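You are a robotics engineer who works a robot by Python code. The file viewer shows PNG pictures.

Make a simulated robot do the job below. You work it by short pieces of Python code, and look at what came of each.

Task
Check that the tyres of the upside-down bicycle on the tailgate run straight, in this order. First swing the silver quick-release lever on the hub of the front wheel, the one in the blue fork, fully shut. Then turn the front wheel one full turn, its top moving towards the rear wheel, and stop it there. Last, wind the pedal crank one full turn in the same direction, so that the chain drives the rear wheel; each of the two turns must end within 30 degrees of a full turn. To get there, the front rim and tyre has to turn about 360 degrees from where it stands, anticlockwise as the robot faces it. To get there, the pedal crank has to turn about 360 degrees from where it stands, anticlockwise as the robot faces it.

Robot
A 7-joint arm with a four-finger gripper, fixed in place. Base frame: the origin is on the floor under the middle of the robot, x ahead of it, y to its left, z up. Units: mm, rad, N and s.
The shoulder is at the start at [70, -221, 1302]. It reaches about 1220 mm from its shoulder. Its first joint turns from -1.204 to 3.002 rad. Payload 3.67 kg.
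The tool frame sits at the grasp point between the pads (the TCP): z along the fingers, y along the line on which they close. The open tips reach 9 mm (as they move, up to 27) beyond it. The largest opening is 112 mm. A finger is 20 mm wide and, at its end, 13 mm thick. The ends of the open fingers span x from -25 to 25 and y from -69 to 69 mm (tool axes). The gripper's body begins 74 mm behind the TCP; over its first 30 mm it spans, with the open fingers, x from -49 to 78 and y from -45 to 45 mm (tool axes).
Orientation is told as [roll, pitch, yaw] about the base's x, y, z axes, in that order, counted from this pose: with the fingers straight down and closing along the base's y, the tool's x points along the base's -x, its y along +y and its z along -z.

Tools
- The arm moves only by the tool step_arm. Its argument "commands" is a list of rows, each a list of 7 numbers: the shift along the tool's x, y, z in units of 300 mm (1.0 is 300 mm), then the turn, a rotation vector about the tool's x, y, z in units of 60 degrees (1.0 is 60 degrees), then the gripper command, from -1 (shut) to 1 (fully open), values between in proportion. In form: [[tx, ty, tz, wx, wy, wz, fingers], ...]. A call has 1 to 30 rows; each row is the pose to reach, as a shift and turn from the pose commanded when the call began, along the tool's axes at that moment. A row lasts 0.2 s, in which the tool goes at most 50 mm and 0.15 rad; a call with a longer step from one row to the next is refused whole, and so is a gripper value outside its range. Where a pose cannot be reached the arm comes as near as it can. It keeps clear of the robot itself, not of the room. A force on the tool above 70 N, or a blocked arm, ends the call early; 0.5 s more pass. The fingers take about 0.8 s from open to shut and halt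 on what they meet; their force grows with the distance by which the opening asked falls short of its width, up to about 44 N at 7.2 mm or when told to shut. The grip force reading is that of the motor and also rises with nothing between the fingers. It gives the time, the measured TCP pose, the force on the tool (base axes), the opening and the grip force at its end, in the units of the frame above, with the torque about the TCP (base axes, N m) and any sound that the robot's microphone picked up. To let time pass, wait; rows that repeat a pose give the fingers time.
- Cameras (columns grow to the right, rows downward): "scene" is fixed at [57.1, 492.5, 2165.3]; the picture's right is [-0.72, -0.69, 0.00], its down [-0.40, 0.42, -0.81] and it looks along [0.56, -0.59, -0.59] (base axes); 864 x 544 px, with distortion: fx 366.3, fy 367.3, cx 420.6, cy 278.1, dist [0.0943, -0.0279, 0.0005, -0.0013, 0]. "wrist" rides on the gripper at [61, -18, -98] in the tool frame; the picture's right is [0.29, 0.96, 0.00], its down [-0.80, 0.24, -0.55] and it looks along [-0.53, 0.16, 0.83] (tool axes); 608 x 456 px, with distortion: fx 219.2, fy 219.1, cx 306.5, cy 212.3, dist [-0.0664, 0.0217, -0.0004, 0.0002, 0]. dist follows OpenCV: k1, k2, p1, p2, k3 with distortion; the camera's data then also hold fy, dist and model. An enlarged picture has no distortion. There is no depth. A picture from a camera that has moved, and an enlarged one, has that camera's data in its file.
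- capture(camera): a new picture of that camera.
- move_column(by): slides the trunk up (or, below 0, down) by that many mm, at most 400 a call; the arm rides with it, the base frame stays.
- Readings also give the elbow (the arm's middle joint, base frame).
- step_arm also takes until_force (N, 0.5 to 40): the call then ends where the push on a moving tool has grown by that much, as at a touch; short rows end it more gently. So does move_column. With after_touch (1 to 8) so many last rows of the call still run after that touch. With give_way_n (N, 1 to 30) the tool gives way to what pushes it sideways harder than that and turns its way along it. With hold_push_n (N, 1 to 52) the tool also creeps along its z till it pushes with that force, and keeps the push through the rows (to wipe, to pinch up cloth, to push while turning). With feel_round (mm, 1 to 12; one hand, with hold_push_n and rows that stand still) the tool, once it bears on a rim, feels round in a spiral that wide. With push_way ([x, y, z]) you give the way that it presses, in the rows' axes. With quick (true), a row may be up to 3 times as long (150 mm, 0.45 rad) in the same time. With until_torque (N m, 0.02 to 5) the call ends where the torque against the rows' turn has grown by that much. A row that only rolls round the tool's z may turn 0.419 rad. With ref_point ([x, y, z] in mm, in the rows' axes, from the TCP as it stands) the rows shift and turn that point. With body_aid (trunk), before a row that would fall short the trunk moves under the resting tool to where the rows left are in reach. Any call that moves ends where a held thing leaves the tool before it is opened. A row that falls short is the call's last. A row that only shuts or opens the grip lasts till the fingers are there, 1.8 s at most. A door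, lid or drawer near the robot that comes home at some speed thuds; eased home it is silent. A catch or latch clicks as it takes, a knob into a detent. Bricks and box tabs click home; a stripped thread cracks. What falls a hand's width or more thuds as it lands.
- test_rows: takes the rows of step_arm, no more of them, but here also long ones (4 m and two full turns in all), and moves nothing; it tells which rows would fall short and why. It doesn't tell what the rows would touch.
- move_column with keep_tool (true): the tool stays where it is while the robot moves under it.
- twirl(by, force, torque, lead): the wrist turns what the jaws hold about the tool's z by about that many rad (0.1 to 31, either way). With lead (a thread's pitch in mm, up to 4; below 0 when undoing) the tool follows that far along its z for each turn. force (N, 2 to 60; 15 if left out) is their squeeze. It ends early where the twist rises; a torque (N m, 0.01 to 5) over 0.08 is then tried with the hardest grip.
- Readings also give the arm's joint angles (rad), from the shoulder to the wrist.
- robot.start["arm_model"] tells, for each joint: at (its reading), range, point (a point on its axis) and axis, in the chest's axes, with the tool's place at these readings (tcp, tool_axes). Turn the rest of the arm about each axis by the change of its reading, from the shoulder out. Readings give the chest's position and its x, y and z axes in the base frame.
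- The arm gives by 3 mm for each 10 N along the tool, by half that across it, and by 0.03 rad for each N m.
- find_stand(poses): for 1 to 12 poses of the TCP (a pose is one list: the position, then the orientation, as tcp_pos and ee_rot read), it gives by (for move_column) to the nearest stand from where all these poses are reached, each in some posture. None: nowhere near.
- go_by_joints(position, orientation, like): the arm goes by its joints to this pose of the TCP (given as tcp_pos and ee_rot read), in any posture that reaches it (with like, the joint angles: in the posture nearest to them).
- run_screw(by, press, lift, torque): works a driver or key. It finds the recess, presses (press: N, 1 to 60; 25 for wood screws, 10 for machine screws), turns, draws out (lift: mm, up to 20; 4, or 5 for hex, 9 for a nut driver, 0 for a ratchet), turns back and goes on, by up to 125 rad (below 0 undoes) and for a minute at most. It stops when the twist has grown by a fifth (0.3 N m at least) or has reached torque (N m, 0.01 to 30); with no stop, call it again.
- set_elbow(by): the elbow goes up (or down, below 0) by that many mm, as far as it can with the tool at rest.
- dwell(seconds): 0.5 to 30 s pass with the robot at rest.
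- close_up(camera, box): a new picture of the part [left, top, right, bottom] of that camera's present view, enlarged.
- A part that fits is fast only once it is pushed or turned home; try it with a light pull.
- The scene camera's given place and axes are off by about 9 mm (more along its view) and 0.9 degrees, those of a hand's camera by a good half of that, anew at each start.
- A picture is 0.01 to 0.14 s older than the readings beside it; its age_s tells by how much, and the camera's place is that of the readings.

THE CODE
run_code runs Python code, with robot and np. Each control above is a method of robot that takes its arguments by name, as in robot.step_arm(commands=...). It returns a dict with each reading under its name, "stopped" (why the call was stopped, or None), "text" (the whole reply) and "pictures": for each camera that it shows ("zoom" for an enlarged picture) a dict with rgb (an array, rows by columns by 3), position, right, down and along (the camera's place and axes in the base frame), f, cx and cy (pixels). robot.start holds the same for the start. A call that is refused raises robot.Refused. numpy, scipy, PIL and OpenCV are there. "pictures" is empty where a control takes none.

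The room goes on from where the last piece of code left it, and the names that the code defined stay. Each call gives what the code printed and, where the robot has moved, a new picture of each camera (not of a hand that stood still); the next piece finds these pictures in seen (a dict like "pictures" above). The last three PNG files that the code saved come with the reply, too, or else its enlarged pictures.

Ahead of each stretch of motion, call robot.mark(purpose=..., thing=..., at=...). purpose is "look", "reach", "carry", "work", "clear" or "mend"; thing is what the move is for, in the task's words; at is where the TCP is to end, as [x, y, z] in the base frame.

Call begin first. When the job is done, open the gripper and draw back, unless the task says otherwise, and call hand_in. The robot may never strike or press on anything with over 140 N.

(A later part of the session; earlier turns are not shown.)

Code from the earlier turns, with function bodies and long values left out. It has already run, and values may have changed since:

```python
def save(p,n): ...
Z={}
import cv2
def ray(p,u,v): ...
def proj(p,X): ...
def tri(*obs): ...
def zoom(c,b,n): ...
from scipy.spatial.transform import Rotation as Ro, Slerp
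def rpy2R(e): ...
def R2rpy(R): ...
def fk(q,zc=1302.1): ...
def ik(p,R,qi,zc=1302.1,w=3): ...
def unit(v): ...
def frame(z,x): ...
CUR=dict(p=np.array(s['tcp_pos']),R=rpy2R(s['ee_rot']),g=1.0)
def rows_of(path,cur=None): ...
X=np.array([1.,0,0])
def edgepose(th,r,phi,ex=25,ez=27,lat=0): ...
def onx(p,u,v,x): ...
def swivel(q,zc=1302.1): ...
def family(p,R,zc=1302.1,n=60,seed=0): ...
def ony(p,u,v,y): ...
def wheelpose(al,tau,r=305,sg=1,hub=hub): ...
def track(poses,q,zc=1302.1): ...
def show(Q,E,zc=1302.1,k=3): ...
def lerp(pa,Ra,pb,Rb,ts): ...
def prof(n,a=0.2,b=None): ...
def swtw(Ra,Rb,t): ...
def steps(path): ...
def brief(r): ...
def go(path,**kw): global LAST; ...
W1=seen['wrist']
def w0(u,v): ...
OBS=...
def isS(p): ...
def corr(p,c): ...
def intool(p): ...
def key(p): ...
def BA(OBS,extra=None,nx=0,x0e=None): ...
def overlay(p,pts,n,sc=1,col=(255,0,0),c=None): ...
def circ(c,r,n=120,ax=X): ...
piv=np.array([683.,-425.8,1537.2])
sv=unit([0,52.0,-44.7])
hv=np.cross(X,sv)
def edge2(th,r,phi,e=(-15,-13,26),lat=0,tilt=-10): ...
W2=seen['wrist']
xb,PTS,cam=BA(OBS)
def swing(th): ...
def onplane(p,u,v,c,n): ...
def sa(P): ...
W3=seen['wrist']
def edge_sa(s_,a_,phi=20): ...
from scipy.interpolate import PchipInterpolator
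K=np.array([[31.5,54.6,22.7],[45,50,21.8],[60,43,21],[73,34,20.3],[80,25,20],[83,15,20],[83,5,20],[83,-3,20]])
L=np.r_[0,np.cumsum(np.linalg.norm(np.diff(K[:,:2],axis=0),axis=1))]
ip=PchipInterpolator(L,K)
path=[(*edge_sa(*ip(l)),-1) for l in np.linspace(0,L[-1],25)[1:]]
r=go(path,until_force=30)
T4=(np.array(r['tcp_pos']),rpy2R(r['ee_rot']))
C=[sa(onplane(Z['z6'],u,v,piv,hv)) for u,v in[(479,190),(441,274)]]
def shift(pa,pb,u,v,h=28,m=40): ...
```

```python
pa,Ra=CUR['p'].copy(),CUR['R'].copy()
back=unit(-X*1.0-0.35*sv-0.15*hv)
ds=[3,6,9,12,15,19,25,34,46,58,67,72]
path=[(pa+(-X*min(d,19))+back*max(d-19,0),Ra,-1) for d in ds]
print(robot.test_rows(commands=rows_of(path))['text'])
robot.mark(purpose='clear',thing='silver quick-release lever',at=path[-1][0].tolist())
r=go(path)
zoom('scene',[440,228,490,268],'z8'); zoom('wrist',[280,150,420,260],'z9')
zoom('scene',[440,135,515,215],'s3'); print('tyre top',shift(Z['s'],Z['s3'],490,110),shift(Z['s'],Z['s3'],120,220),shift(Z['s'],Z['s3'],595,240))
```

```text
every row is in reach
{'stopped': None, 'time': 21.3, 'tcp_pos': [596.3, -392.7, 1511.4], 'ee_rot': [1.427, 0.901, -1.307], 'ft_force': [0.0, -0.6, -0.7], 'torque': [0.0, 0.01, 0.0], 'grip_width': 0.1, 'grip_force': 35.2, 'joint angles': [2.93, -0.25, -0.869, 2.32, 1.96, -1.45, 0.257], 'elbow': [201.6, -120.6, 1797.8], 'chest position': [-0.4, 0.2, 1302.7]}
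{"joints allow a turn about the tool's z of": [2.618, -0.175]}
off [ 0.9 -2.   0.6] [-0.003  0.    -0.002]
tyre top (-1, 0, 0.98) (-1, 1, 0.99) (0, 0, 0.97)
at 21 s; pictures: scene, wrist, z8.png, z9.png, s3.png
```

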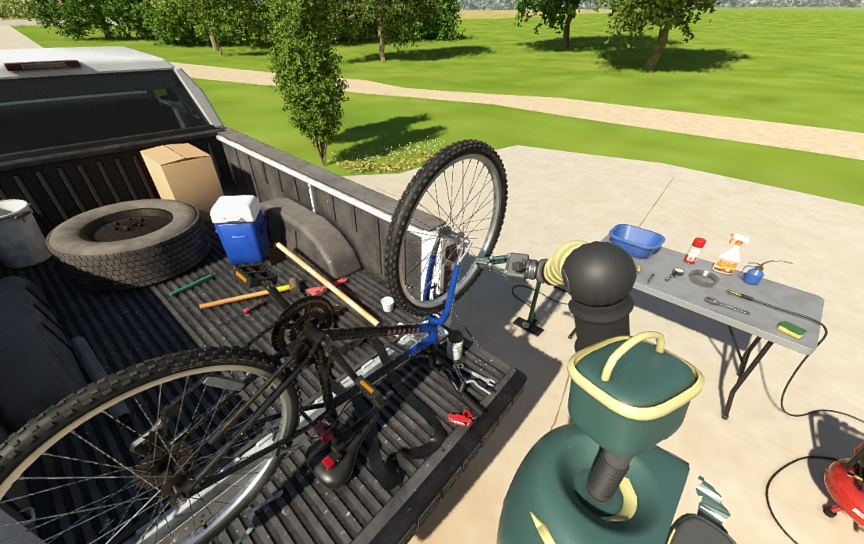

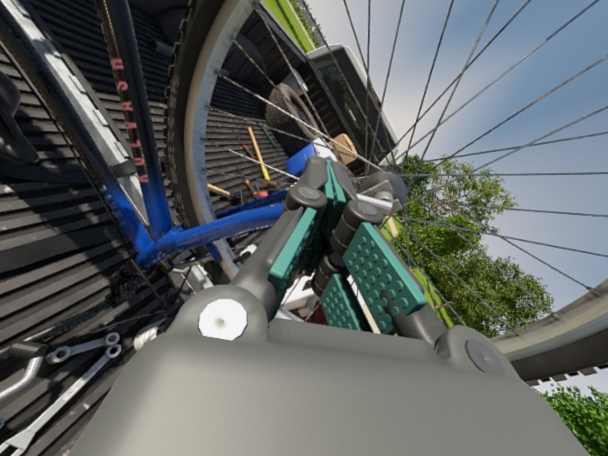

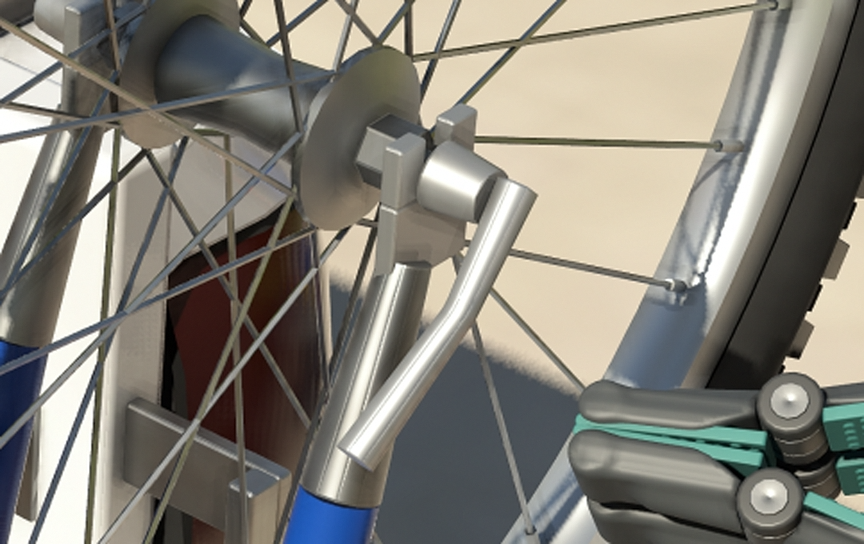

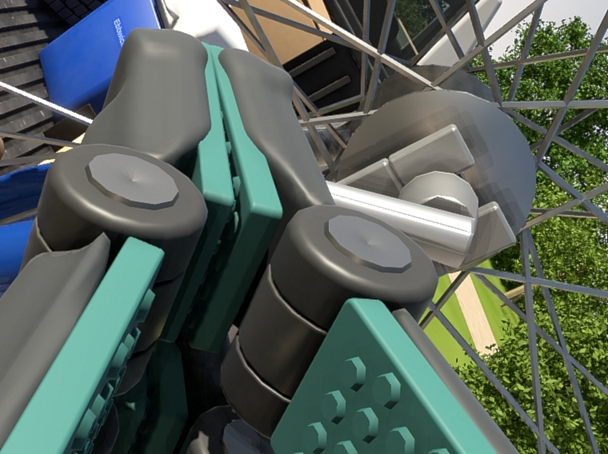

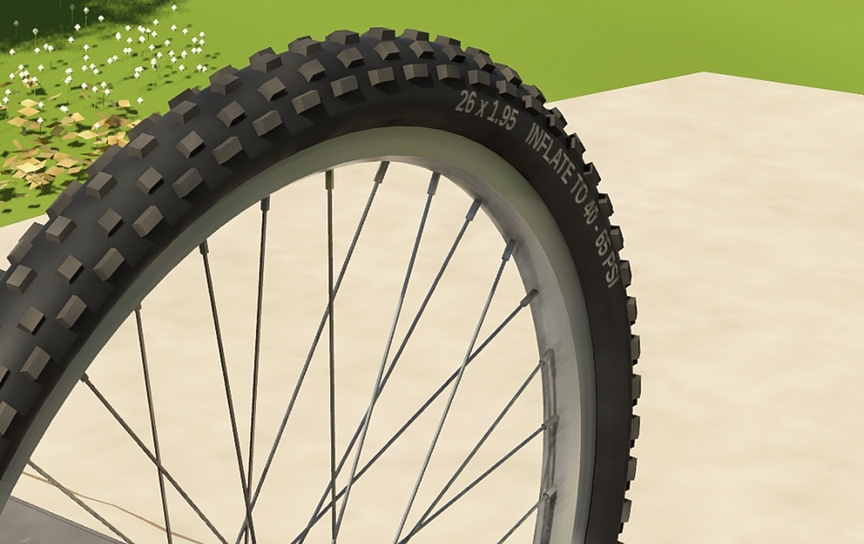

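```python
W4=seen['wrist']
D=[sa(onplane(Z['z8'],u,v,piv,hv)) for u,v in[(518,187),(459,315),(355,459)]]
print(D,[np.degrees(np.arctan2(*(D[j]-D[i])[::-1])).round(1) for i,j in[(0,1),(1,2),(0,2)]])
# rim/tyre edge by gradient search round a guessed circle
from scipy.ndimage import map_coordinates,gaussian_filter
def rimpts(p,c,ax,r0,angs,span=7):
    g=gaussian_filter(cv2.cvtColor(p['rgb'],cv2.COLOR_RGB2GRAY).astype(float),.6); q=cam(p); out=[]
    e1=unit(np.cross([0,0,1.],ax))*-1; e2=np.cross(e1,ax)
    for a in np.radians(angs):
        rs=np.linspace(r0-span,r0+span,57); uv=proj(q,c+np.outer(rs,e1*np.cos(a)+e2*np.sin(a)))
        if uv.min()<3 or uv[:,0].max()>g.shape[1]-4 or uv[:,1].max()>g.shape[0]-4: continue
        v=np.log(map_coordinates(g,uv[:,::-1].T,order=1)+15); dv=v[:-4]-v[4:]; i=dv.argmax()
        if 1<i<51 and v[:i].mean()-v[i+4:].mean()>.45: out.append((p,*uv[i+2],np.degrees(a),rs[i+2]))
    return out
hc=np.array([759.,-426.3,1536.5])
RP={}
for nm,p in dict(s=Z['s'],t=Z['t'],a=Z['a'],W1=W1,e=Z['e'],W2=W2,W3=W3,W4=W4).items():
    RP[nm]=rimpts(p,hc-13*X,X,277,np.arange(0,360,8)); print(nm,[(int(o[3]),round(float(o[4]),1)) for o in RP[nm]])
```

```text
[array([-4.4,  1.9]), array([31.8,  6.9]), array([76.5,  3.3])] [np.float64(7.9), np.float64(-4.6), np.float64(1.0)]
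s [(0, 275.8), (8, 276.0), (24, 276.2), (32, 277.2), (40, 277.8), (48, 278.2), (56, 278.8), (64, 279.2), (72, 279.8), (80, 280.0), (88, 280.2), (96, 280.8), (104, 280.8), (112, 280.5), (119, 280.2), (128, 280.0), (136, 279.2)]
t [(152, 279.2), (160, 279.8), (168, 280.0), (176, 280.2), (184, 281.0), (192, 280.8), (200, 281.0), (208, 281.0), (216, 281.0), (224, 281.2), (232, 281.0), (239, 281.0), (248, 281.2), (256, 280.8), (280, 279.5), (288, 278.5), (296, 278.0), (304, 277.5), (320, 277.0)]
a [(24, 276.5), (32, 277.5), (40, 277.8), (48, 278.8), (56, 279.2), (64, 280.2), (72, 279.8), (80, 280.8), (88, 280.5), (96, 280.8), (112, 281.8), (136, 280.5), (144, 281.0), (152, 280.0), (160, 281.5), (168, 280.8), (176, 281.0), (184, 282.2), (192, 281.2), (200, 281.5), (208, 281.5), (216, 281.2), (224, 281.8), (232, 281.8), (239, 281.5), (248, 280.5), (256, 280.2), (280, 278.8), (288, 279.0), (296, 276.8), (320, 277.2)]
W1 [(16, 279.0), (24, 279.2), (32, 279.8), (40, 279.8), (48, 279.8), (56, 280.0), (64, 280.2), (192, 280.2), (200, 278.8), (208, 281.5), (216, 279.0), (224, 279.5), (232, 279.8), (239, 278.8), (256, 279.2)]
e [(0, 280.5), (8, 280.5), (16, 274.8), (184, 276.0), (192, 280.0), (224, 281.0), (232, 280.5), (239, 279.2), (256, 280.5), (320, 280.0), (328, 279.8), (336, 280.0), (344, 280.2), (352, 280.2)]
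W2 [(32, 278.2), (200, 278.8), (208, 277.0), (216, 277.5), (224, 278.0), (256, 279.5)]
W3 [(24, 277.2), (192, 278.5), (200, 277.8), (208, 279.2), (216, 278.5), (224, 278.2), (232, 277.8), (239, 276.8), (272, 275.2)]
W4 [(16, 276.8), (24, 277.2), (192, 278.5), (200, 279.2), (208, 278.0), (216, 278.8), (224, 279.0), (232, 278.0), (239, 279.0), (248, 279.0), (272, 278.0)]
at 21 s; pictures: none, as the robot has not moved
```

```python
RL=[o for nm in('s','t','W1','e','W2') for o in RP[nm]]
def extra(e,cm):
    c=e[:3]; n=unit([1,e[3],e[4]]); out=[]
    grp={}
    for p,u,v,_,_ in RL:
        q=grp.setdefault(id(p),cm(p)); o,d=ray(q,u,v); P=o+d*((c-o)@n)/(d@n); out.append((np.linalg.norm(P-c)-e[5])/.8)
    return [np.array(out)]
xb,PTS,cam=BA(OBS,extra,6,np.r_[hc-13*X,0,0,280])
```

```text
cost 32.25635952613753 n 218 scene [-3.768 -8.035 -4.229  0.002  0.012 -0.008] wrist [-5.673 -5.67  -1.559 -0.004 -0.004 -0.006] tool [ 26.187  26.037  12.182 -22.752  26.026  28.131 -76.409]
tip [ 643.  -474.2 1579.1] [1.3 0.8 1.1] [[0.0, -0.0], [3.0, 0.0], [-3.0, 2.0], [-1.0, -2.0], [-0.0, 0.0], [-1.0, -6.0]]
bend [ 669.  -446.7 1555. ] [1.7 1.  1.4] [[0.0, 5.0], [1.0, -3.0], [3.0, -1.0]]
base [ 682.3 -422.3 1534.5] [1.7 1.1 1.4] [[-1.0, -1.0], [-7.0, -4.0], [-0.0, -2.0]]
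d1 [ 706.7 -415.8 1548.2] [1.7 1.  1.3] [[0.0, 2.0], [-1.0, -1.0], [1.0, -1.0], [-0.0, -0.0]]
d2 [ 707.  -437.1 1548.1] [1.7 1.  1.3] [[-0.0, 0.0], [-1.0, 1.0], [-0.0, -2.0], [-0.0, 1.0]]
cup [1246.8 -523.7  902.1] [6.  3.  6.5] [[0.0, 1.0], [0.0, -0.0], [1.0, -0.0]]
ring1 [ 705.2 -484.   848.4] [2.6 3.2 5.6] [[-1.0, -0.0], [0.0, -0.0], [0.0, 1.0]]
ring2 [ 711.4 -457.7  860.5] [2.6 3.  5.3] [[0.0, 0.0], [-0.0, -0.0], [0.0, -0.0]]
ring3 [ 640.3 -419.7  861.2] [2.3 3.2 5.1] [[1.0, 0.0], [0.0, -0.0], [0.0, -0.0]]
sock [ 555.1 -457.6  862.8] [1.9 3.3 5. ] [[1.0, 0.0], [-0.0, 1.0], [-0.0, -0.0]]
spot [ 626.1 -621.9  834.6] [2.3 3.5 6.1] [[-1.0, -0.0], [0.0, -1.0], [-0.0, 0.0]]
jar [ 775.1 -521.6  971.6] [3.  2.9 5.3] [[-1.0, -1.0], [-0.0, 0.0]]
ro [ 589.4  109.3 1325.9] [2.9 3.3 3.4] [[0.0, 0.0], [-0.0, 1.0]]
ri [ 640.7  109.5 1326.7] [3.  3.2 3.4] [[0.0, 0.0], [-0.0, 1.0]]
rnut [ 679.3  547.4 1318.9] [4.5 4.9 4.8] [[-0.0, -0.0], [0.0, -0.0]]
extra [ 746.612 -426.739 1535.817    0.003   -0.001  280.092] [1.474 1.145 1.118 0.004 0.002 1.162]
at 21 s; pictures: none, as the robot has not moved
```

```python
hub=np.array([759.8,-426.7,1535.9]); RT=304.
def wp(al,tau=35,back=13,sg=1,r=None,dy=0):
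    al,tau=np.radians([al,tau]); rh=np.array([0,-np.cos(al),np.sin(al)]); tg=np.array([0,np.sin(al),np.cos(al)])
    R=frame(X*np.sin(tau)-rh*np.cos(tau),sg*tg); return hub+(r or RT)*rh-back*R[:,2]+dy*R[:,1],R
pts=[]
for al in np.radians([-30,0,30,60,90,120,150,180,210]):
    rh=np.array([0,-np.cos(al),np.sin(al)])
    for b in np.linspace(0,2*np.pi,40): pts.append(hub+(RT+25*np.cos(b))*rh+25*np.sin(b)*X)
overlay(Z['a'],pts,'o2.png',2); overlay(Z['s'],pts,'o1.png',1)
print('corner',[onx(cam(Z['a']),420,255,x) for x in(880,920,960)],[onx(cam(Z['e']),118,78,x) for x in(880,920,960)])
qn=np.array(r['joint angles'])
for sg in(1,-1):
  for a0,tau in[(-10,35),(-20,35),(-30,35),(-20,40)]:
    pg,Rg=wp(a0,tau,back=90,sg=sg)
    P=[(CUR['p']+(pg-CUR['p'])*t,swtw(CUR['R'],Rg,t)) for t in np.linspace(0,1,9)[1:]]+[wp(a,tau,sg=sg) for a in np.linspace(a0,a0+180,19)]
    print(sg,a0,tau,round(np.degrees(Ro.from_matrix(CUR['R'].T@Rg).magnitude())),robot.test_rows(commands=rows_of([(p,R,0) for p,R in P]))['text'])
```

```text
corner [array([ 880. , -531.1, 1494.8]), array([ 920. , -581.2, 1461.7]), array([ 960. , -631.2, 1428.5])] [array([ 880. , -715.1,  961.1]), array([ 920. , -722.2,  890.3]), array([ 960. , -729.3,  819.4])]
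1 -10 35 56 would fall short: row 21 (row 21: the arm would meet the robot's body; short by 43.0 mm and 0.14 rad; another posture of the arm reaches the last pose; with body_aid the robot looks for a place from which the rows are in reach)
1 -20 35 64 would fall short: row 22, 23, 24, 25, 26, 27 (row 22: the arm would meet the robot's body; short by 45.0 mm and 0.14 rad; another posture of the arm reaches the last pose; with body_aid the robot looks for a place from which the rows are in reach)
1 -30 35 73 would fall short: row 23, 24, 25, 26, 27 (row 23: the arm would meet the robot's body; short by 33.0 mm and 0.105 rad; another posture of the arm reaches the last pose; with body_aid the robot looks for a place from which the rows are in reach)
1 -20 40 62 would fall short: row 21, 23, 24, 25, 26, 27 (row 21: the arm would meet the robot's body; short by 19.0 mm and 0.052 rad; another posture of the arm reaches the last pose; with body_aid the robot looks for a place from which the rows are in reach)
-1 -10 35 138 would fall short: row 15, 16, 17, 18, 19, 20, 21, 22, 23, 24, 25, 26, 27 (row 15: joint 7 at its end (1 is at the shoulder); short by 11.0 mm and 1.222 rad; another posture of the arm reaches the last pose; with body_aid the robot looks for a place from which the rows are in reach)
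-1 -20 35 130 would fall short: row 16, 17, 18, 19, 20, 21, 22, 23, 24, 25, 26, 27 (row 16: joint 7 at its end (1 is at the shoulder); short by 11.0 mm and 1.204 rad; another posture of the arm reaches the last pose; with body_aid the robot looks for a place from which the rows are in reach)
-1 -30 35 123 would fall short: row 17, 18, 19, 20, 21, 22, 23, 24, 25, 26, 27 (row 17: joint 7 at its end (1 is at the shoulder); short by 10.0 mm and 1.222 rad; another posture of the arm reaches the last pose; with body_aid the robot looks for a place from which the rows are in reach)
-1 -20 40 129 would fall short: row 16, 17, 18, 19, 20, 21, 22, 23, 24, 25, 26, 27 (row 16: joint 7 at its end (1 is at the shoulder); short by 11.0 mm and 1.187 rad; another posture of the arm reaches the last pose; with body_aid the robot looks for a place from which the rows are in reach)
at 21 s; pictures: scene, wrist, o2.png, o1.png
```

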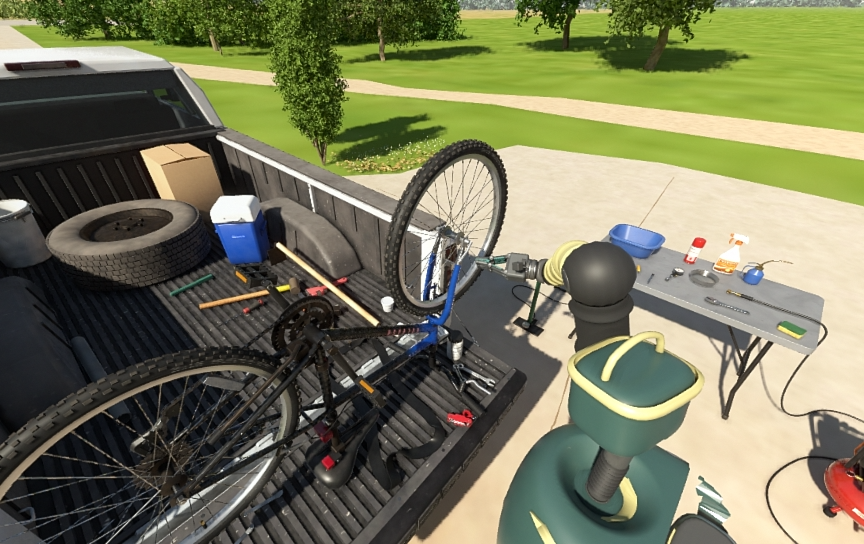

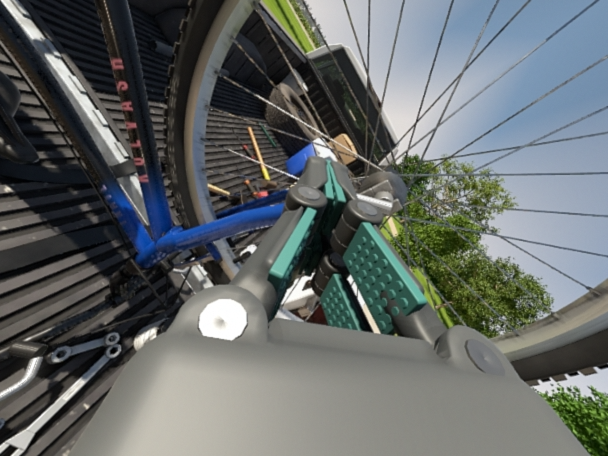

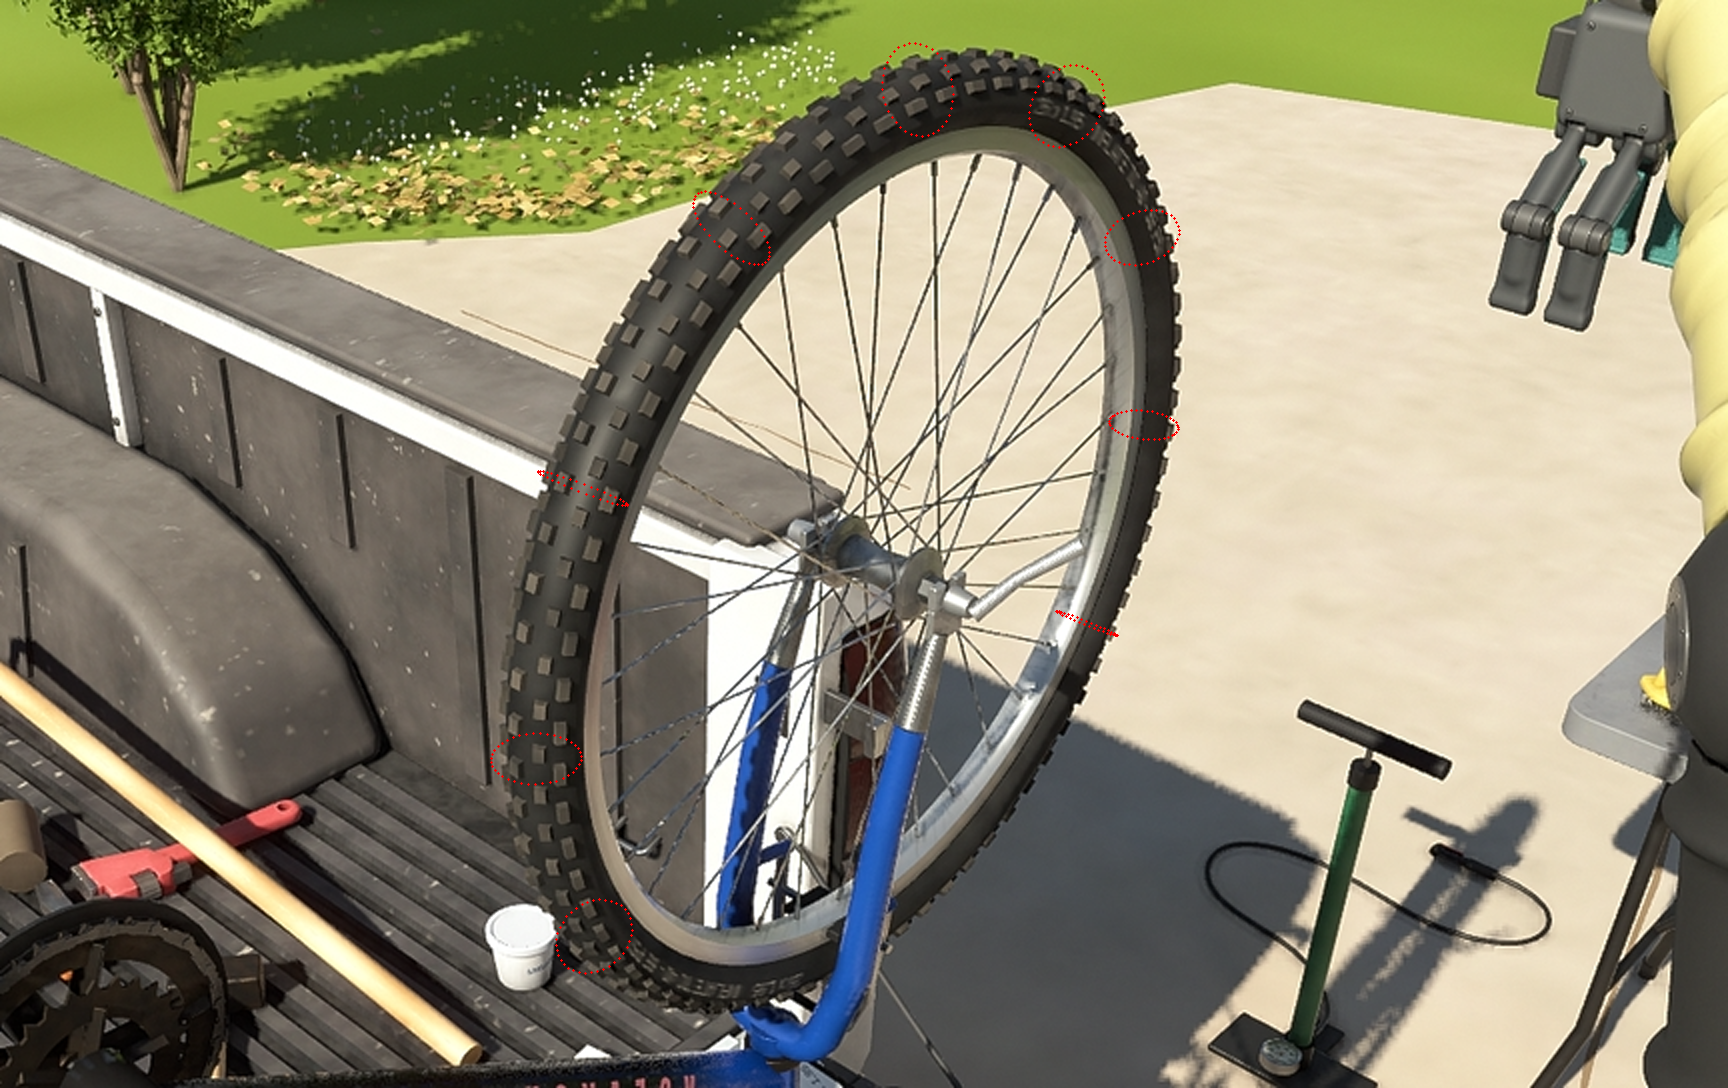

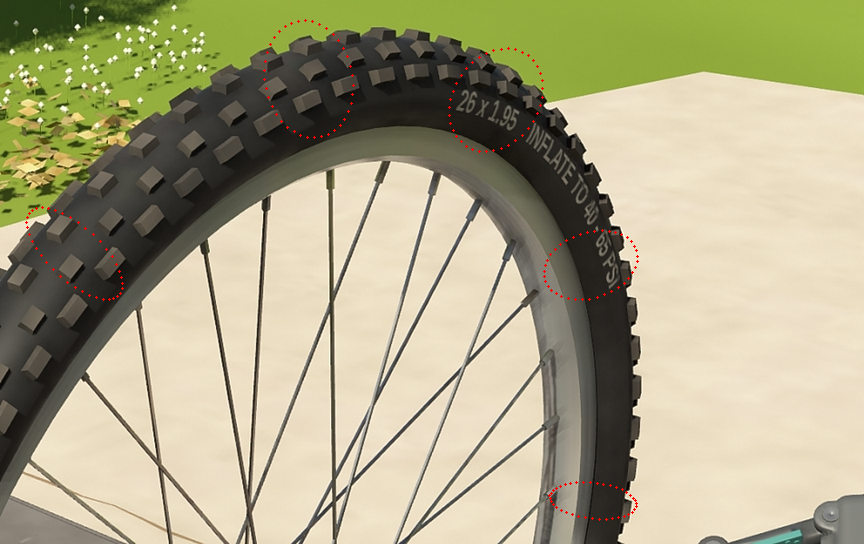

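```python
RT=299.5
def handpts(p,R,op=112):
    w=op/2; zt=9 if op>100 else 26
    L=[(x,sy*y,z) for x in(-25,25) for sy in(-1,1) for y,z in[(w,zt),(w+13,zt),(w+22,zt-49),(w,zt-40)]]+[(x,y,z) for x in(-49,78) for y in(-45,45) for z in(-74,-130)]
    return p+np.array(L,float)@R.T
def wheelclear(P):
    d=P-hub; rr=np.hypot(d[:,1],d[:,2]); tyre=np.hypot(d[:,0],rr-RT)-26
    disc=np.where(rr<RT,np.abs(d[:,0])-np.where(rr<90,90,np.where(rr<200,25,14)),1e3); return np.minimum(tyre,disc).min()
for a0,bk in[(-15,110),(-15,140)]:
  pg,Rg=wp(a0,35,back=bk)
  for q3 in(.9,1.2,1.5):
    qg,e=ik(pg,Rg,np.array([2.9-.65*q3,1.35,q3,1.0,0,-1.3,1.8]),w=.05)
    print(a0,bk,pg.round(),qg.round(2),round(e,1))
    T=[fk(qn+(qg-qn)*t) for t in np.linspace(0,1,11)]
    print('  ',[t[0].round().tolist() for t in T[1:-1:2]],[round(wheelclear(handpts(*t[:2]))) for t in T])
    Q,E=track([wp(a0,35,back=b) for b in(80,50)]+[wp(a,35) for a in np.linspace(a0,a0+180,19)],qg); show(Q[2:],E[2:],k=3)
```

```text
-15 110 [ 697. -803. 1435.] [ 2.26  1.44  0.93  1.01  0.25 -1.39  1.77] 0.0
   [[655.0, -349.0, 1453.0], [724.0, -274.0, 1398.0], [766.0, -277.0, 1417.0], [793.0, -403.0, 1457.0], [761.0, -651.0, 1460.0]] [37, -38, -23, -44, -88, -52, -65, -71, -67, 2, 90]
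   [ 2.26  1.39  0.93  1.13  0.28 -1.23  1.74] 0.0 [ 179. -727. 1364.] [ 625. -902. 1409.]
   [ 2.5   1.13  0.87  0.8  -0.13 -1.48  1.82] 0.0 [ 237. -679. 1486.] [ 625. -902. 1663.]
   [ 2.63  0.83  0.78  0.61 -0.4  -1.63  1.72] 0.0 [ 274. -586. 1614.] [ 625. -774. 1883.]
   [ 2.77  0.59  0.67  0.73 -0.65 -1.6   1.66] 0.0 [ 258. -493. 1705.] [ 625. -554. 2011.]
   [ 2.89  0.39  0.59  1.04 -0.89 -1.48  1.7 ] 0.0 [ 222. -399. 1768.] [ 625. -300. 2011.]
   [ 2.95  0.17  0.53  1.39 -1.16 -1.38  1.84] 0.0 [ 200. -290. 1802.] [ 625.  -79. 1884.]
   [ 2.92 -0.08  0.46  1.7  -1.45 -1.36  2.05] 0.0 [ 215. -163. 1800.] [ 625.   48. 1663.]
-15 110 [ 697. -803. 1435.] [ 2.06  1.46  1.19  1.01  0.19 -1.38  1.8 ] 0.0
   [[661.0, -335.0, 1437.0], [727.0, -233.0, 1367.0], [768.0, -224.0, 1389.0], [803.0, -360.0, 1437.0], [770.0, -636.0, 1450.0]] [37, -40, -22, -15, -6, 6, -81, -89, -78, 3, 90]
   [ 2.06  1.41  1.19  1.13  0.21 -1.22  1.78] 0.0 [ 181. -728. 1346.] [ 625. -902. 1409.]
   [ 2.37  1.16  1.15  0.8  -0.29 -1.49  1.89] 0.0 [ 246. -685. 1461.] [ 625. -902. 1663.]
   [ 2.56  0.86  1.04  0.61 -0.6  -1.67  1.78] 0.0 [ 285. -596. 1594.] [ 625. -774. 1883.]
   [ 2.7   0.65  0.93  0.73 -0.86 -1.66  1.72] 0.0 [ 275. -511. 1684.] [ 625. -554. 2011.]
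   [ 2.81  0.48  0.83  1.04 -1.1  -1.59  1.77] 0.0 [ 249. -435. 1743.] [ 625. -300. 2011.]
   [ 2.86  0.29  0.74  1.39 -1.34 -1.54  1.89] 0.0 [ 238. -345. 1780.] [ 625.  -79. 1884.]
   [ 2.83  0.07  0.63  1.7  -1.61 -1.55  2.06] 0.0 [ 258. -237. 1788.] [ 625.   48. 1663.]
-15 110 [ 697. -803. 1435.] [ 1.84  1.46  1.45  1.01  0.14 -1.38  1.83] 0.0
   [[666.0, -321.0, 1421.0], [726.0, -190.0, 1335.0], [766.0, -172.0, 1362.0], [809.0, -323.0, 1418.0], [778.0, -625.0, 1438.0]] [37, -17, -19, -24, -10, -6, -23, -77, -87, 7, 90]
   [ 1.85  1.42  1.46  1.13  0.14 -1.21  1.82] 0.0 [ 183. -729. 1331.] [ 625. -902. 1409.]
   [ 2.22  1.18  1.42  0.8  -0.44 -1.51  1.94] 0.0 [ 257. -688. 1439.] [ 625. -902. 1663.]
   [ 2.47  0.89  1.3   0.61 -0.79 -1.71  1.83] 0.0 [ 298. -602. 1575.] [ 625. -774. 1883.]
   [ 2.62  0.68  1.18  0.73 -1.05 -1.73  1.77] 0.0 [ 294. -523. 1663.] [ 625. -554. 2011.]
   [ 2.71  0.54  1.07  1.04 -1.29 -1.69  1.81] 0.0 [ 280. -459. 1716.] [ 625. -300. 2011.]
   [ 2.74  0.38  0.96  1.39 -1.52 -1.69  1.91] 0.0 [ 280. -387. 1750.] [ 625.  -79. 1884.]
   [ 2.71  0.2   0.81  1.7  -1.76 -1.73  2.04] 0.0 [ 307. -299. 1760.] [ 625.   48. 1663.]
-15 140 [ 679. -827. 1429.] [ 2.26  1.45  0.92  0.96  0.25 -1.45  1.77] 0.0
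   [[656.0, -349.0, 1456.0], [726.0, -277.0, 1405.0], [768.0, -286.0, 1426.0], [792.0, -421.0, 1464.0], [750.0, -675.0, 1459.0]] [37, -40, -66, -68, -85, -50, -66, -69, 3, 5, 117]
   [ 2.26  1.39  0.93  1.13  0.28 -1.23  1.74] 0.0 [ 179. -727. 1364.] [ 625. -902. 1409.]
   [ 2.5   1.13  0.87  0.8  -0.13 -1.48  1.82] 0.0 [ 237. -679. 1486.] [ 625. -902. 1663.]
   [ 2.63  0.83  0.77  0.61 -0.4  -1.63  1.72] 0.0 [ 274. -586. 1614.] [ 625. -774. 1883.]
   [ 2.77  0.59  0.67  0.73 -0.65 -1.6   1.66] 0.0 [ 258. -492. 1705.] [ 625. -554. 2011.]
   [ 2.89  0.39  0.59  1.04 -0.89 -1.48  1.7 ] 0.0 [ 222. -399. 1768.] [ 625. -300. 2011.]
   [ 2.95  0.17  0.53  1.39 -1.16 -1.38  1.84] 0.0 [ 200. -290. 1802.] [ 625.  -79. 1884.]
   [ 2.92 -0.08  0.46  1.7  -1.45 -1.36  2.05] 0.0 [ 215. -163. 1800.] [ 625.   48. 1663.]
-15 140 [ 679. -827. 1429.] [ 2.05  1.46  1.18  0.96  0.19 -1.44  1.8 ] 0.0
   [[662.0, -335.0, 1440.0], [730.0, -235.0, 1374.0], [772.0, -233.0, 1397.0], [803.0, -379.0, 1443.0], [760.0, -660.0, 1448.0]] [37, -41, -20, -17, -1, 3, -83, -88, -74, 14, 117]
   [ 2.06  1.41  1.19  1.13  0.21 -1.22  1.78] 0.0 [ 181. -728. 1346.] [ 625. -902. 1409.]
   [ 2.37  1.16  1.15  0.8  -0.29 -1.49  1.89] 0.0 [ 246. -685. 1461.] [ 625. -902. 1663.]
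   [ 2.56  0.86  1.04  0.61 -0.6  -1.67  1.78] 0.0 [ 285. -596. 1594.] [ 625. -774. 1883.]
   [ 2.7   0.65  0.93  0.73 -0.86 -1.66  1.72] 0.0 [ 275. -511. 1684.] [ 625. -554. 2011.]
   [ 2.81  0.48  0.83  1.04 -1.1  -1.59  1.77] 0.0 [ 249. -435. 1743.] [ 625. -300. 2011.]
   [ 2.86  0.29  0.74  1.39 -1.34 -1.54  1.89] 0.0 [ 238. -345. 1780.] [ 625.  -79. 1884.]
   [ 2.83  0.07  0.63  1.7  -1.61 -1.55  2.06] 0.0 [ 258. -237. 1788.] [ 625.   48. 1663.]
-15 140 [ 679. -827. 1429.] [ 1.83  1.47  1.45  0.96  0.14 -1.44  1.83] 0.0
   [[667.0, -321.0, 1424.0], [730.0, -193.0, 1342.0], [771.0, -181.0, 1370.0], [811.0, -342.0, 1422.0], [768.0, -650.0, 1435.0]] [37, -19, -21, -23, 0, -10, -20, -77, -83, 13, 117]
   [ 1.85  1.42  1.46  1.13  0.14 -1.21  1.82] 0.0 [ 183. -729. 1331.] [ 625. -902. 1409.]
   [ 2.23  1.18  1.42  0.8  -0.44 -1.51  1.94] 0.0 [ 257. -688. 1439.] [ 625. -902. 1663.]
   [ 2.47  0.89  1.3   0.61 -0.79 -1.71  1.83] 0.0 [ 298. -602. 1575.] [ 625. -774. 1883.]
   [ 2.62  0.68  1.18  0.73 -1.05 -1.73  1.77] 0.0 [ 294. -523. 1663.] [ 625. -554. 2011.]
   [ 2.71  0.54  1.07  1.04 -1.29 -1.69  1.81] 0.0 [ 280. -459. 1716.] [ 625. -300. 2011.]
   [ 2.75  0.38  0.96  1.39 -1.52 -1.69  1.91] 0.0 [ 280. -386. 1750.] [ 625.  -79. 1884.]
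   [ 2.71  0.2   0.81  1.7  -1.76 -1.73  2.04] 0.0 [ 306. -299. 1760.] [ 625.   48. 1663.]
at 21 s; pictures: none, as the robot has not moved
```

```python
def bez(P,t):
    P=[np.array(p,float) for p in P]
    while len(P)>1: P=[a+(b-a)*t for a,b in zip(P[:-1],P[1:])]
    return P[0]
def bezpath(P,ts):
    u=np.linspace(0,1,400); B=np.array([bez(P,t) for t in u]); L=np.r_[0,np.cumsum(np.linalg.norm(np.diff(B,axis=0),axis=1))]
    return [bez(P,np.interp(t*L[-1],L,u)) for t in ts],L[-1]
A0=-15
pg,Rg=wp(A0,35,back=45)
ts=prof(20,.2,.3)
B,Ln=bezpath([CUR['p'],CUR['p']+[-15,-190,-20],pg-Rg[:,2]*170,pg],ts)
path=[(b,swtw(CUR['R'],Rg,min(1,t*1.15)),float(np.clip(-1+3*t,-1,1))) for b,t in zip(B,ts)]
print(Ln,steps(path),[round(wheelclear(handpts(p,R))) for p,R,g in path])
Q,E=track([a[:2] for a in path],qn); show(Q,E,k=4); print(Q[-1],swivel(Q[-1]))
tt=robot.test_rows(commands=rows_of(path))['text']; print(tt)
if 'every row' in tt and min(wheelclear(handpts(p,R)) for p,R,g in path)>15:
    robot.mark(purpose='reach',thing='front wheel tyre',at=pg.tolist())
    r=go(path); print(swivel(np.array(r['joint angles'])))
```

```text
489.9282326862563 (np.float64(32.66067600581766), 0.08153396405712861) [38, 38, 38, 41, 88, 94, 89, 94, 87, 69, 59, 57, 62, 71, 74, 67, 56, 47, 42, 41]
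   [ 2.93 -0.24 -0.87  2.32  1.95 -1.46  0.26] 0.0 [ 200. -127. 1798.] [ 391. -478. 1529.]
   [ 2.89  0.03 -0.94  2.16  1.79 -1.58  0.37] 0.0 [ 219. -264. 1800.] [ 400. -595. 1501.]
   [ 2.81  0.34 -0.95  1.84  1.62 -1.75  0.64] 0.0 [ 245. -422. 1750.] [ 434. -754. 1458.]
   [ 2.67  0.63 -0.86  1.4   1.55 -1.91  1.03] 0.0 [ 276. -548. 1651.] [ 496. -903. 1412.]
   [ 2.47  0.74 -0.66  1.07  1.6  -1.93  1.32] 0.0 [ 324. -586. 1574.] [ 591. -945. 1397.]
[ 2.465  0.708 -0.644  1.093  1.615 -1.909  1.309] 178.2654602705959
every row is in reach
{'stopped': None, 'time': 25.8, 'tcp_pos': [736.2, -744.6, 1453.6], 'ee_rot': [-2.528, 1.317, 1.576], 'ft_force': [-0.1, 0.1, 0.8], 'torque': [-0.04, -0.01, 0.03], 'grip_width': 112.1, 'grip_force': 0.2, 'joint angles': [2.632, 0.763, -0.51, 1.196, 1.382, -1.724, 1.271], 'elbow': [276.9, -592.5, 1604.0], 'chest position': [-0.1, -27.4, 1305.6]}
{"joints allow a turn about the tool's z of": [1.571, -4.538]}
off [2.2 7.  4.8] [-0.008  0.001  0.003]
163.06373498052514
at 26 s; pictures: scene, wrist
```

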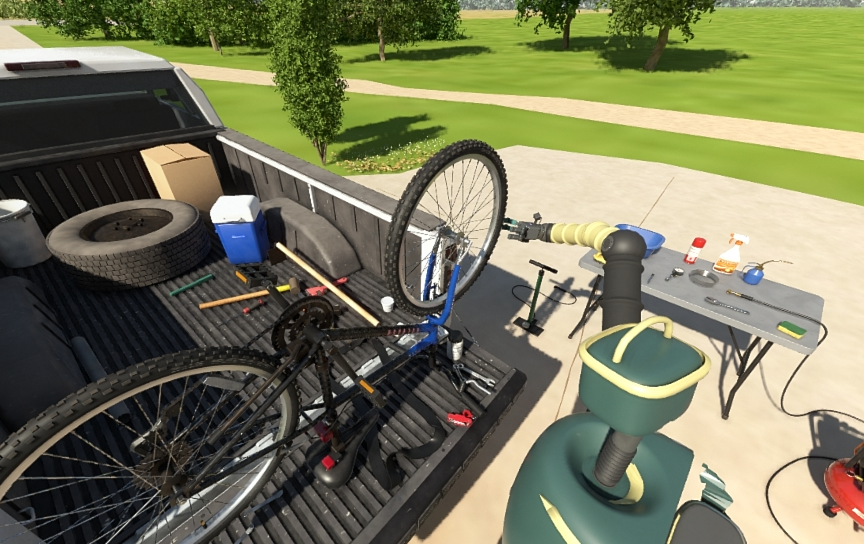

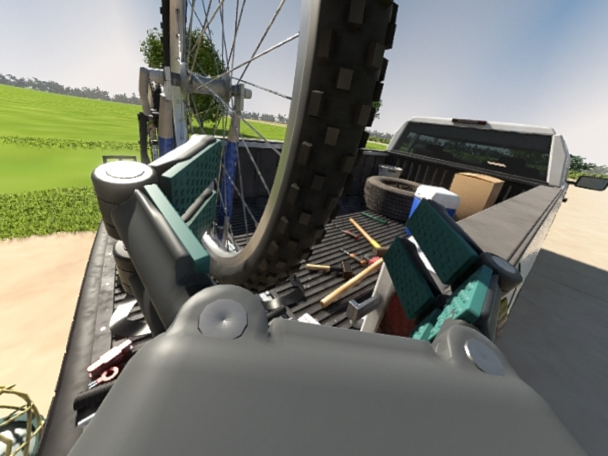

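```python
print(r['text'])
c=robot.capture(camera='wrist'); print(c['text']); W5=c['pictures']['wrist']
print(W5['position']-CUR['R']@np.array([61,-17.6,-98.5])-CUR['p'], r['pictures']['wrist']['position'],W5['position'])
zoom('wrist',[120,40,260,150],'y1')
pts=[]
for al in np.radians([-30,-15,0,15]):
    rh=np.array([0,-np.cos(al),np.sin(al)])
    for b in np.linspace(0,2*np.pi,40): pts.append(hub+(RT+23*np.cos(b))*rh+23*np.sin(b)*X)
overlay(W5,np.r_[pts,circ(hub-13*X,280,400),circ(hub-30*X,25,30)],'o1.png',2)
```

```text
time: 25.8
tcp_pos: [736.2, -744.6, 1453.6]
ee_rot: [-2.528, 1.317, 1.576]
ft_force: [-0.1, 0.1, 0.8]
torque: [-0.04, -0.01, 0.03]
grip_width: 112.1
grip_force: 0.2
joint angles: [2.632, 0.763, -0.51, 1.196, 1.382, -1.724, 1.271]
elbow: [276.9, -592.5, 1604.0]
joints allow a turn about the tool's z of: [1.571, -4.538]
trunk travel left (down, up): [-750.0, 90.0]
chest position: [-0.1, -27.4, 1305.6]
chest axes: [[1.0, 0.0001, -0.0002], [-0.0001, 0.9998, 0.0211], [0.0002, -0.0211, 0.9998]]
taken
Traceback (most recent call last):
  File "code31", line 4, in <module>
    print(W5['position']-CUR['R']@np.array([61,-17.6,-98.5])-CUR['p'], r['pictures']['wrist']['position'],W5['position'])
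                                                                       ~~~~~~~~~~~~~^^^^^^^^^
KeyError: 'wrist'
at 26 s; pictures: none, as the robot has not moved
```

```python
print(W5['position']-CUR['R']@np.array([61,-17.6,-98.5])-CUR['p'], seen['wrist']['position'],W5['position'])
zoom('wrist',[120,40,260,150],'y1')
pts=[]
for al in np.radians([-30,-15,0,15]):
    rh=np.array([0,-np.cos(al),np.sin(al)])
    for b in np.linspace(0,2*np.pi,40): pts.append(hub+(RT+23*np.cos(b))*rh+23*np.sin(b)*X)
overlay(W5,np.r_[pts,circ(hub-13*X,280,400),circ(hub-30*X,25,30)],'o1.png',2)
```

```text
[1.525 5.675 7.206] [ 664.6 -829.9 1496.7] [ 664.6 -829.9 1496.7]
at 26 s; pictures: y1.png, o1.png
```

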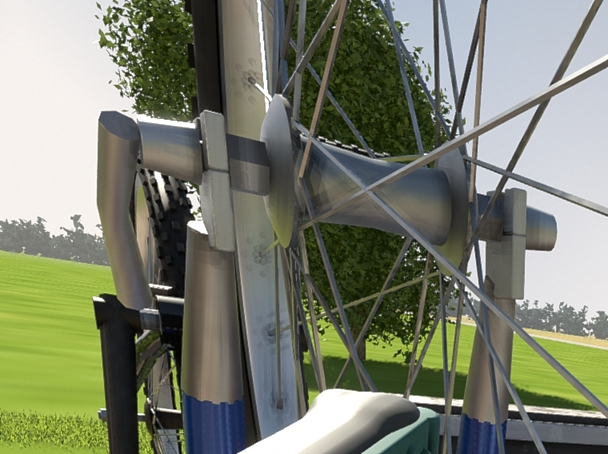

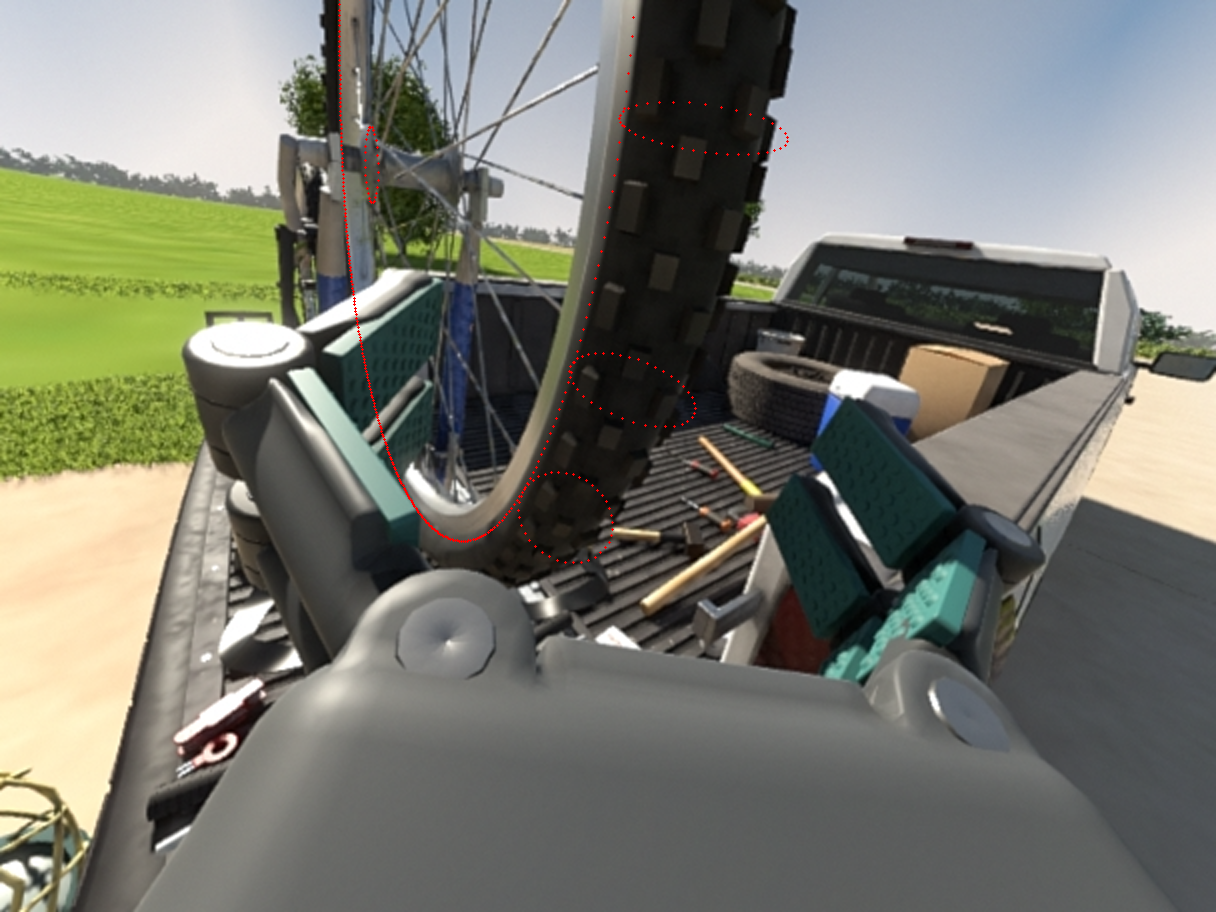

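```python
r=robot.dwell(seconds=1.0); print(r['text']); print(np.array(r['tcp_pos'])-CUR['p'])
zoom('scene',[480,300,780,544],'y2')
```

```text
time: 26.8
tcp_pos: [735.9, -753.7, 1449.7]
ee_rot: [-2.524, 1.308, 1.575]
ft_force: [0.6, -0.3, -0.7]
mean force: [-0.06, -0.32, 0.47]
torque: [0.01, 0.01, 0.03]
grip_width: 112.1
grip_force: 0.0
joint angles: [2.562, 0.82, -0.476, 1.093, 1.389, -1.763, 1.319]
elbow: [284.1, -611.3, 1575.8]
trunk travel left (down, up): [-750.0, 90.0]
chest position: [-0.6, -1.3, 1303.2]
chest axes: [[1.0, 0.0, -0.0003], [0.0, 1.0, 0.0017], [0.0003, -0.0017, 1.0]]
[ 1.911 -2.099  0.857]
at 27 s; pictures: scene, wrist, y2.png
```

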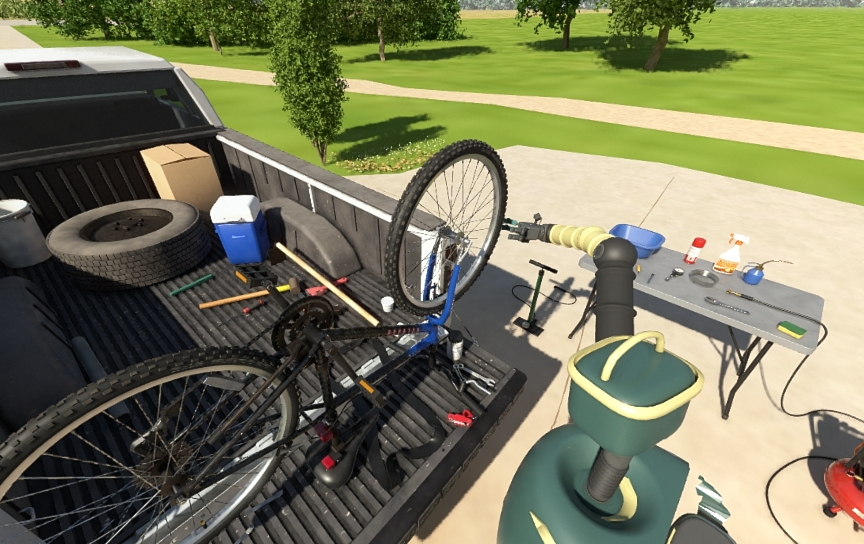

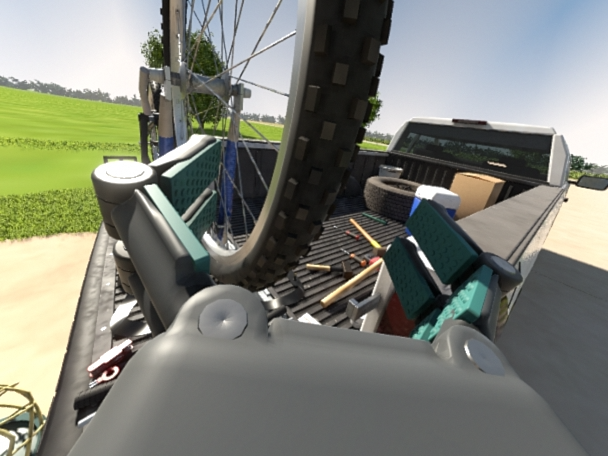

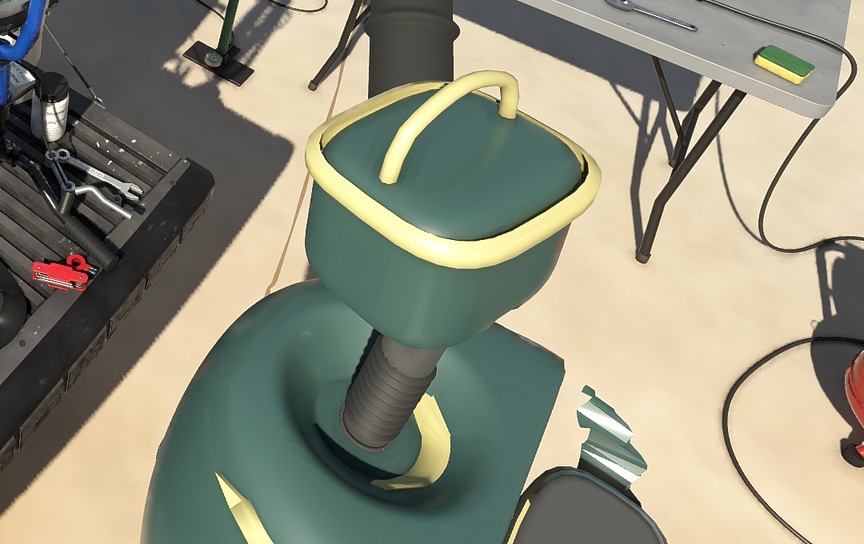

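```python
qn=np.array(r['joint angles']); print(swivel(qn))
for tau in(35,):
    P=[wp(a,tau) for a in np.linspace(A0,A0+180,30)]
    print(robot.test_rows(commands=rows_of([(p,R,0) for p,R in P]))['text'])
Q,E=track(P,qn); show(Q,E,k=3)
for sw,q in family(CUR['p'],CUR['R'],n=40):
    if q[5]<0 and q[0]>1: print(round(sw),q.round(2),fk(q)[2][3].round())
```

```text
162.8617259000287
every row is in reach
   [ 2.56  0.79 -0.46  1.13  1.41 -1.73  1.31] 0.0 [ 291. -601. 1582.] [ 625. -902. 1409.]
   [ 2.59  0.69 -0.55  0.92  1.29 -1.75  1.34] 0.0 [ 299. -568. 1617.] [ 625. -917. 1567.]
   [ 2.61  0.59 -0.63  0.73  1.18 -1.77  1.35] 0.0 [ 309. -526. 1651.] [ 625. -882. 1722.]
   [ 2.63  0.46 -0.72  0.62  1.07 -1.78  1.32] 0.0 [ 316. -471. 1688.] [ 625. -799. 1857.]
   [ 2.68  0.28 -0.8   0.63  0.95 -1.74  1.22] 0.0 [ 314. -389. 1731.] [ 625. -676. 1959.]
   [ 2.73  0.05 -0.87  0.76  0.84 -1.64  1.09] 0.0 [ 300. -276. 1767.] [ 625. -528. 2017.]
   [ 2.76 -0.2  -0.91  0.95  0.74 -1.49  0.97] 0.0 [ 282. -145. 1772.] [ 625. -369. 2024.]
   [ 2.87 -0.38 -0.69  1.16  0.42 -1.23  0.99] 0.0 [ 227.  -49. 1769.] [ 625. -216. 1980.]
   [ 2.95 -0.38 -0.29  1.26 -0.17 -1.09  1.29] 29.8 [ 198.  -37. 1773.] [ 659.  -86. 1904.]
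   [ 2.95  0.02  0.49  1.58 -1.32 -1.35  1.95] 0.0 [ 202. -215. 1806.] [ 625.   10. 1762.]
-178 [ 2.44  0.68 -0.68  1.09  1.67 -1.94  1.31] [ 343. -567. 1581.]
66 [ 1.01  1.37  2.55  1.09 -0.17 -1.27  2.  ] [ 193. -726. 1261.]
70 [ 1.13  1.39  2.37  1.09 -0.1  -1.26  1.96] [ 187. -728. 1276.]
70 [ 1.15  1.4   2.34  1.09 -0.09 -1.26  1.95] [ 186. -728. 1278.]
73 [ 1.27  1.41  2.18  1.09 -0.04 -1.26  1.92] [ 183. -730. 1289.]
74 [ 1.29  1.42  2.15  1.09 -0.03 -1.26  1.92] [ 182. -730. 1291.]
77 [ 1.45  1.43  1.95  1.09  0.02 -1.26  1.89] [ 179. -731. 1303.]
84 [ 1.92  1.43  1.37  1.09  0.16 -1.27  1.81] [ 173. -731. 1332.]
86 [ 2.03  1.43  1.23  1.09  0.19 -1.27  1.8 ] [ 172. -731. 1339.]
90 [ 2.21  1.42  1.    1.09  0.25 -1.28  1.76] [ 171. -730. 1353.]
96 [ 2.45  1.38  0.67  1.09  0.36 -1.3   1.7 ] [ 170. -727. 1378.]
103 [ 2.59  1.33  0.42  1.09  0.48 -1.32  1.64] [ 172. -722. 1405.]
106 [ 2.63  1.3   0.34  1.09  0.53 -1.34  1.62] [ 173. -719. 1416.]
117 [ 2.7   1.2   0.1   1.09  0.72 -1.4   1.52] [ 184. -705. 1459.]
123 [ 2.71  1.16  0.01  1.09  0.8  -1.43  1.49] [ 191. -697. 1477.]
143 [ 2.67  0.99 -0.25  1.09  1.1  -1.58  1.38] [ 229. -660. 1534.]
at 27 s; pictures: scene, wrist
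```

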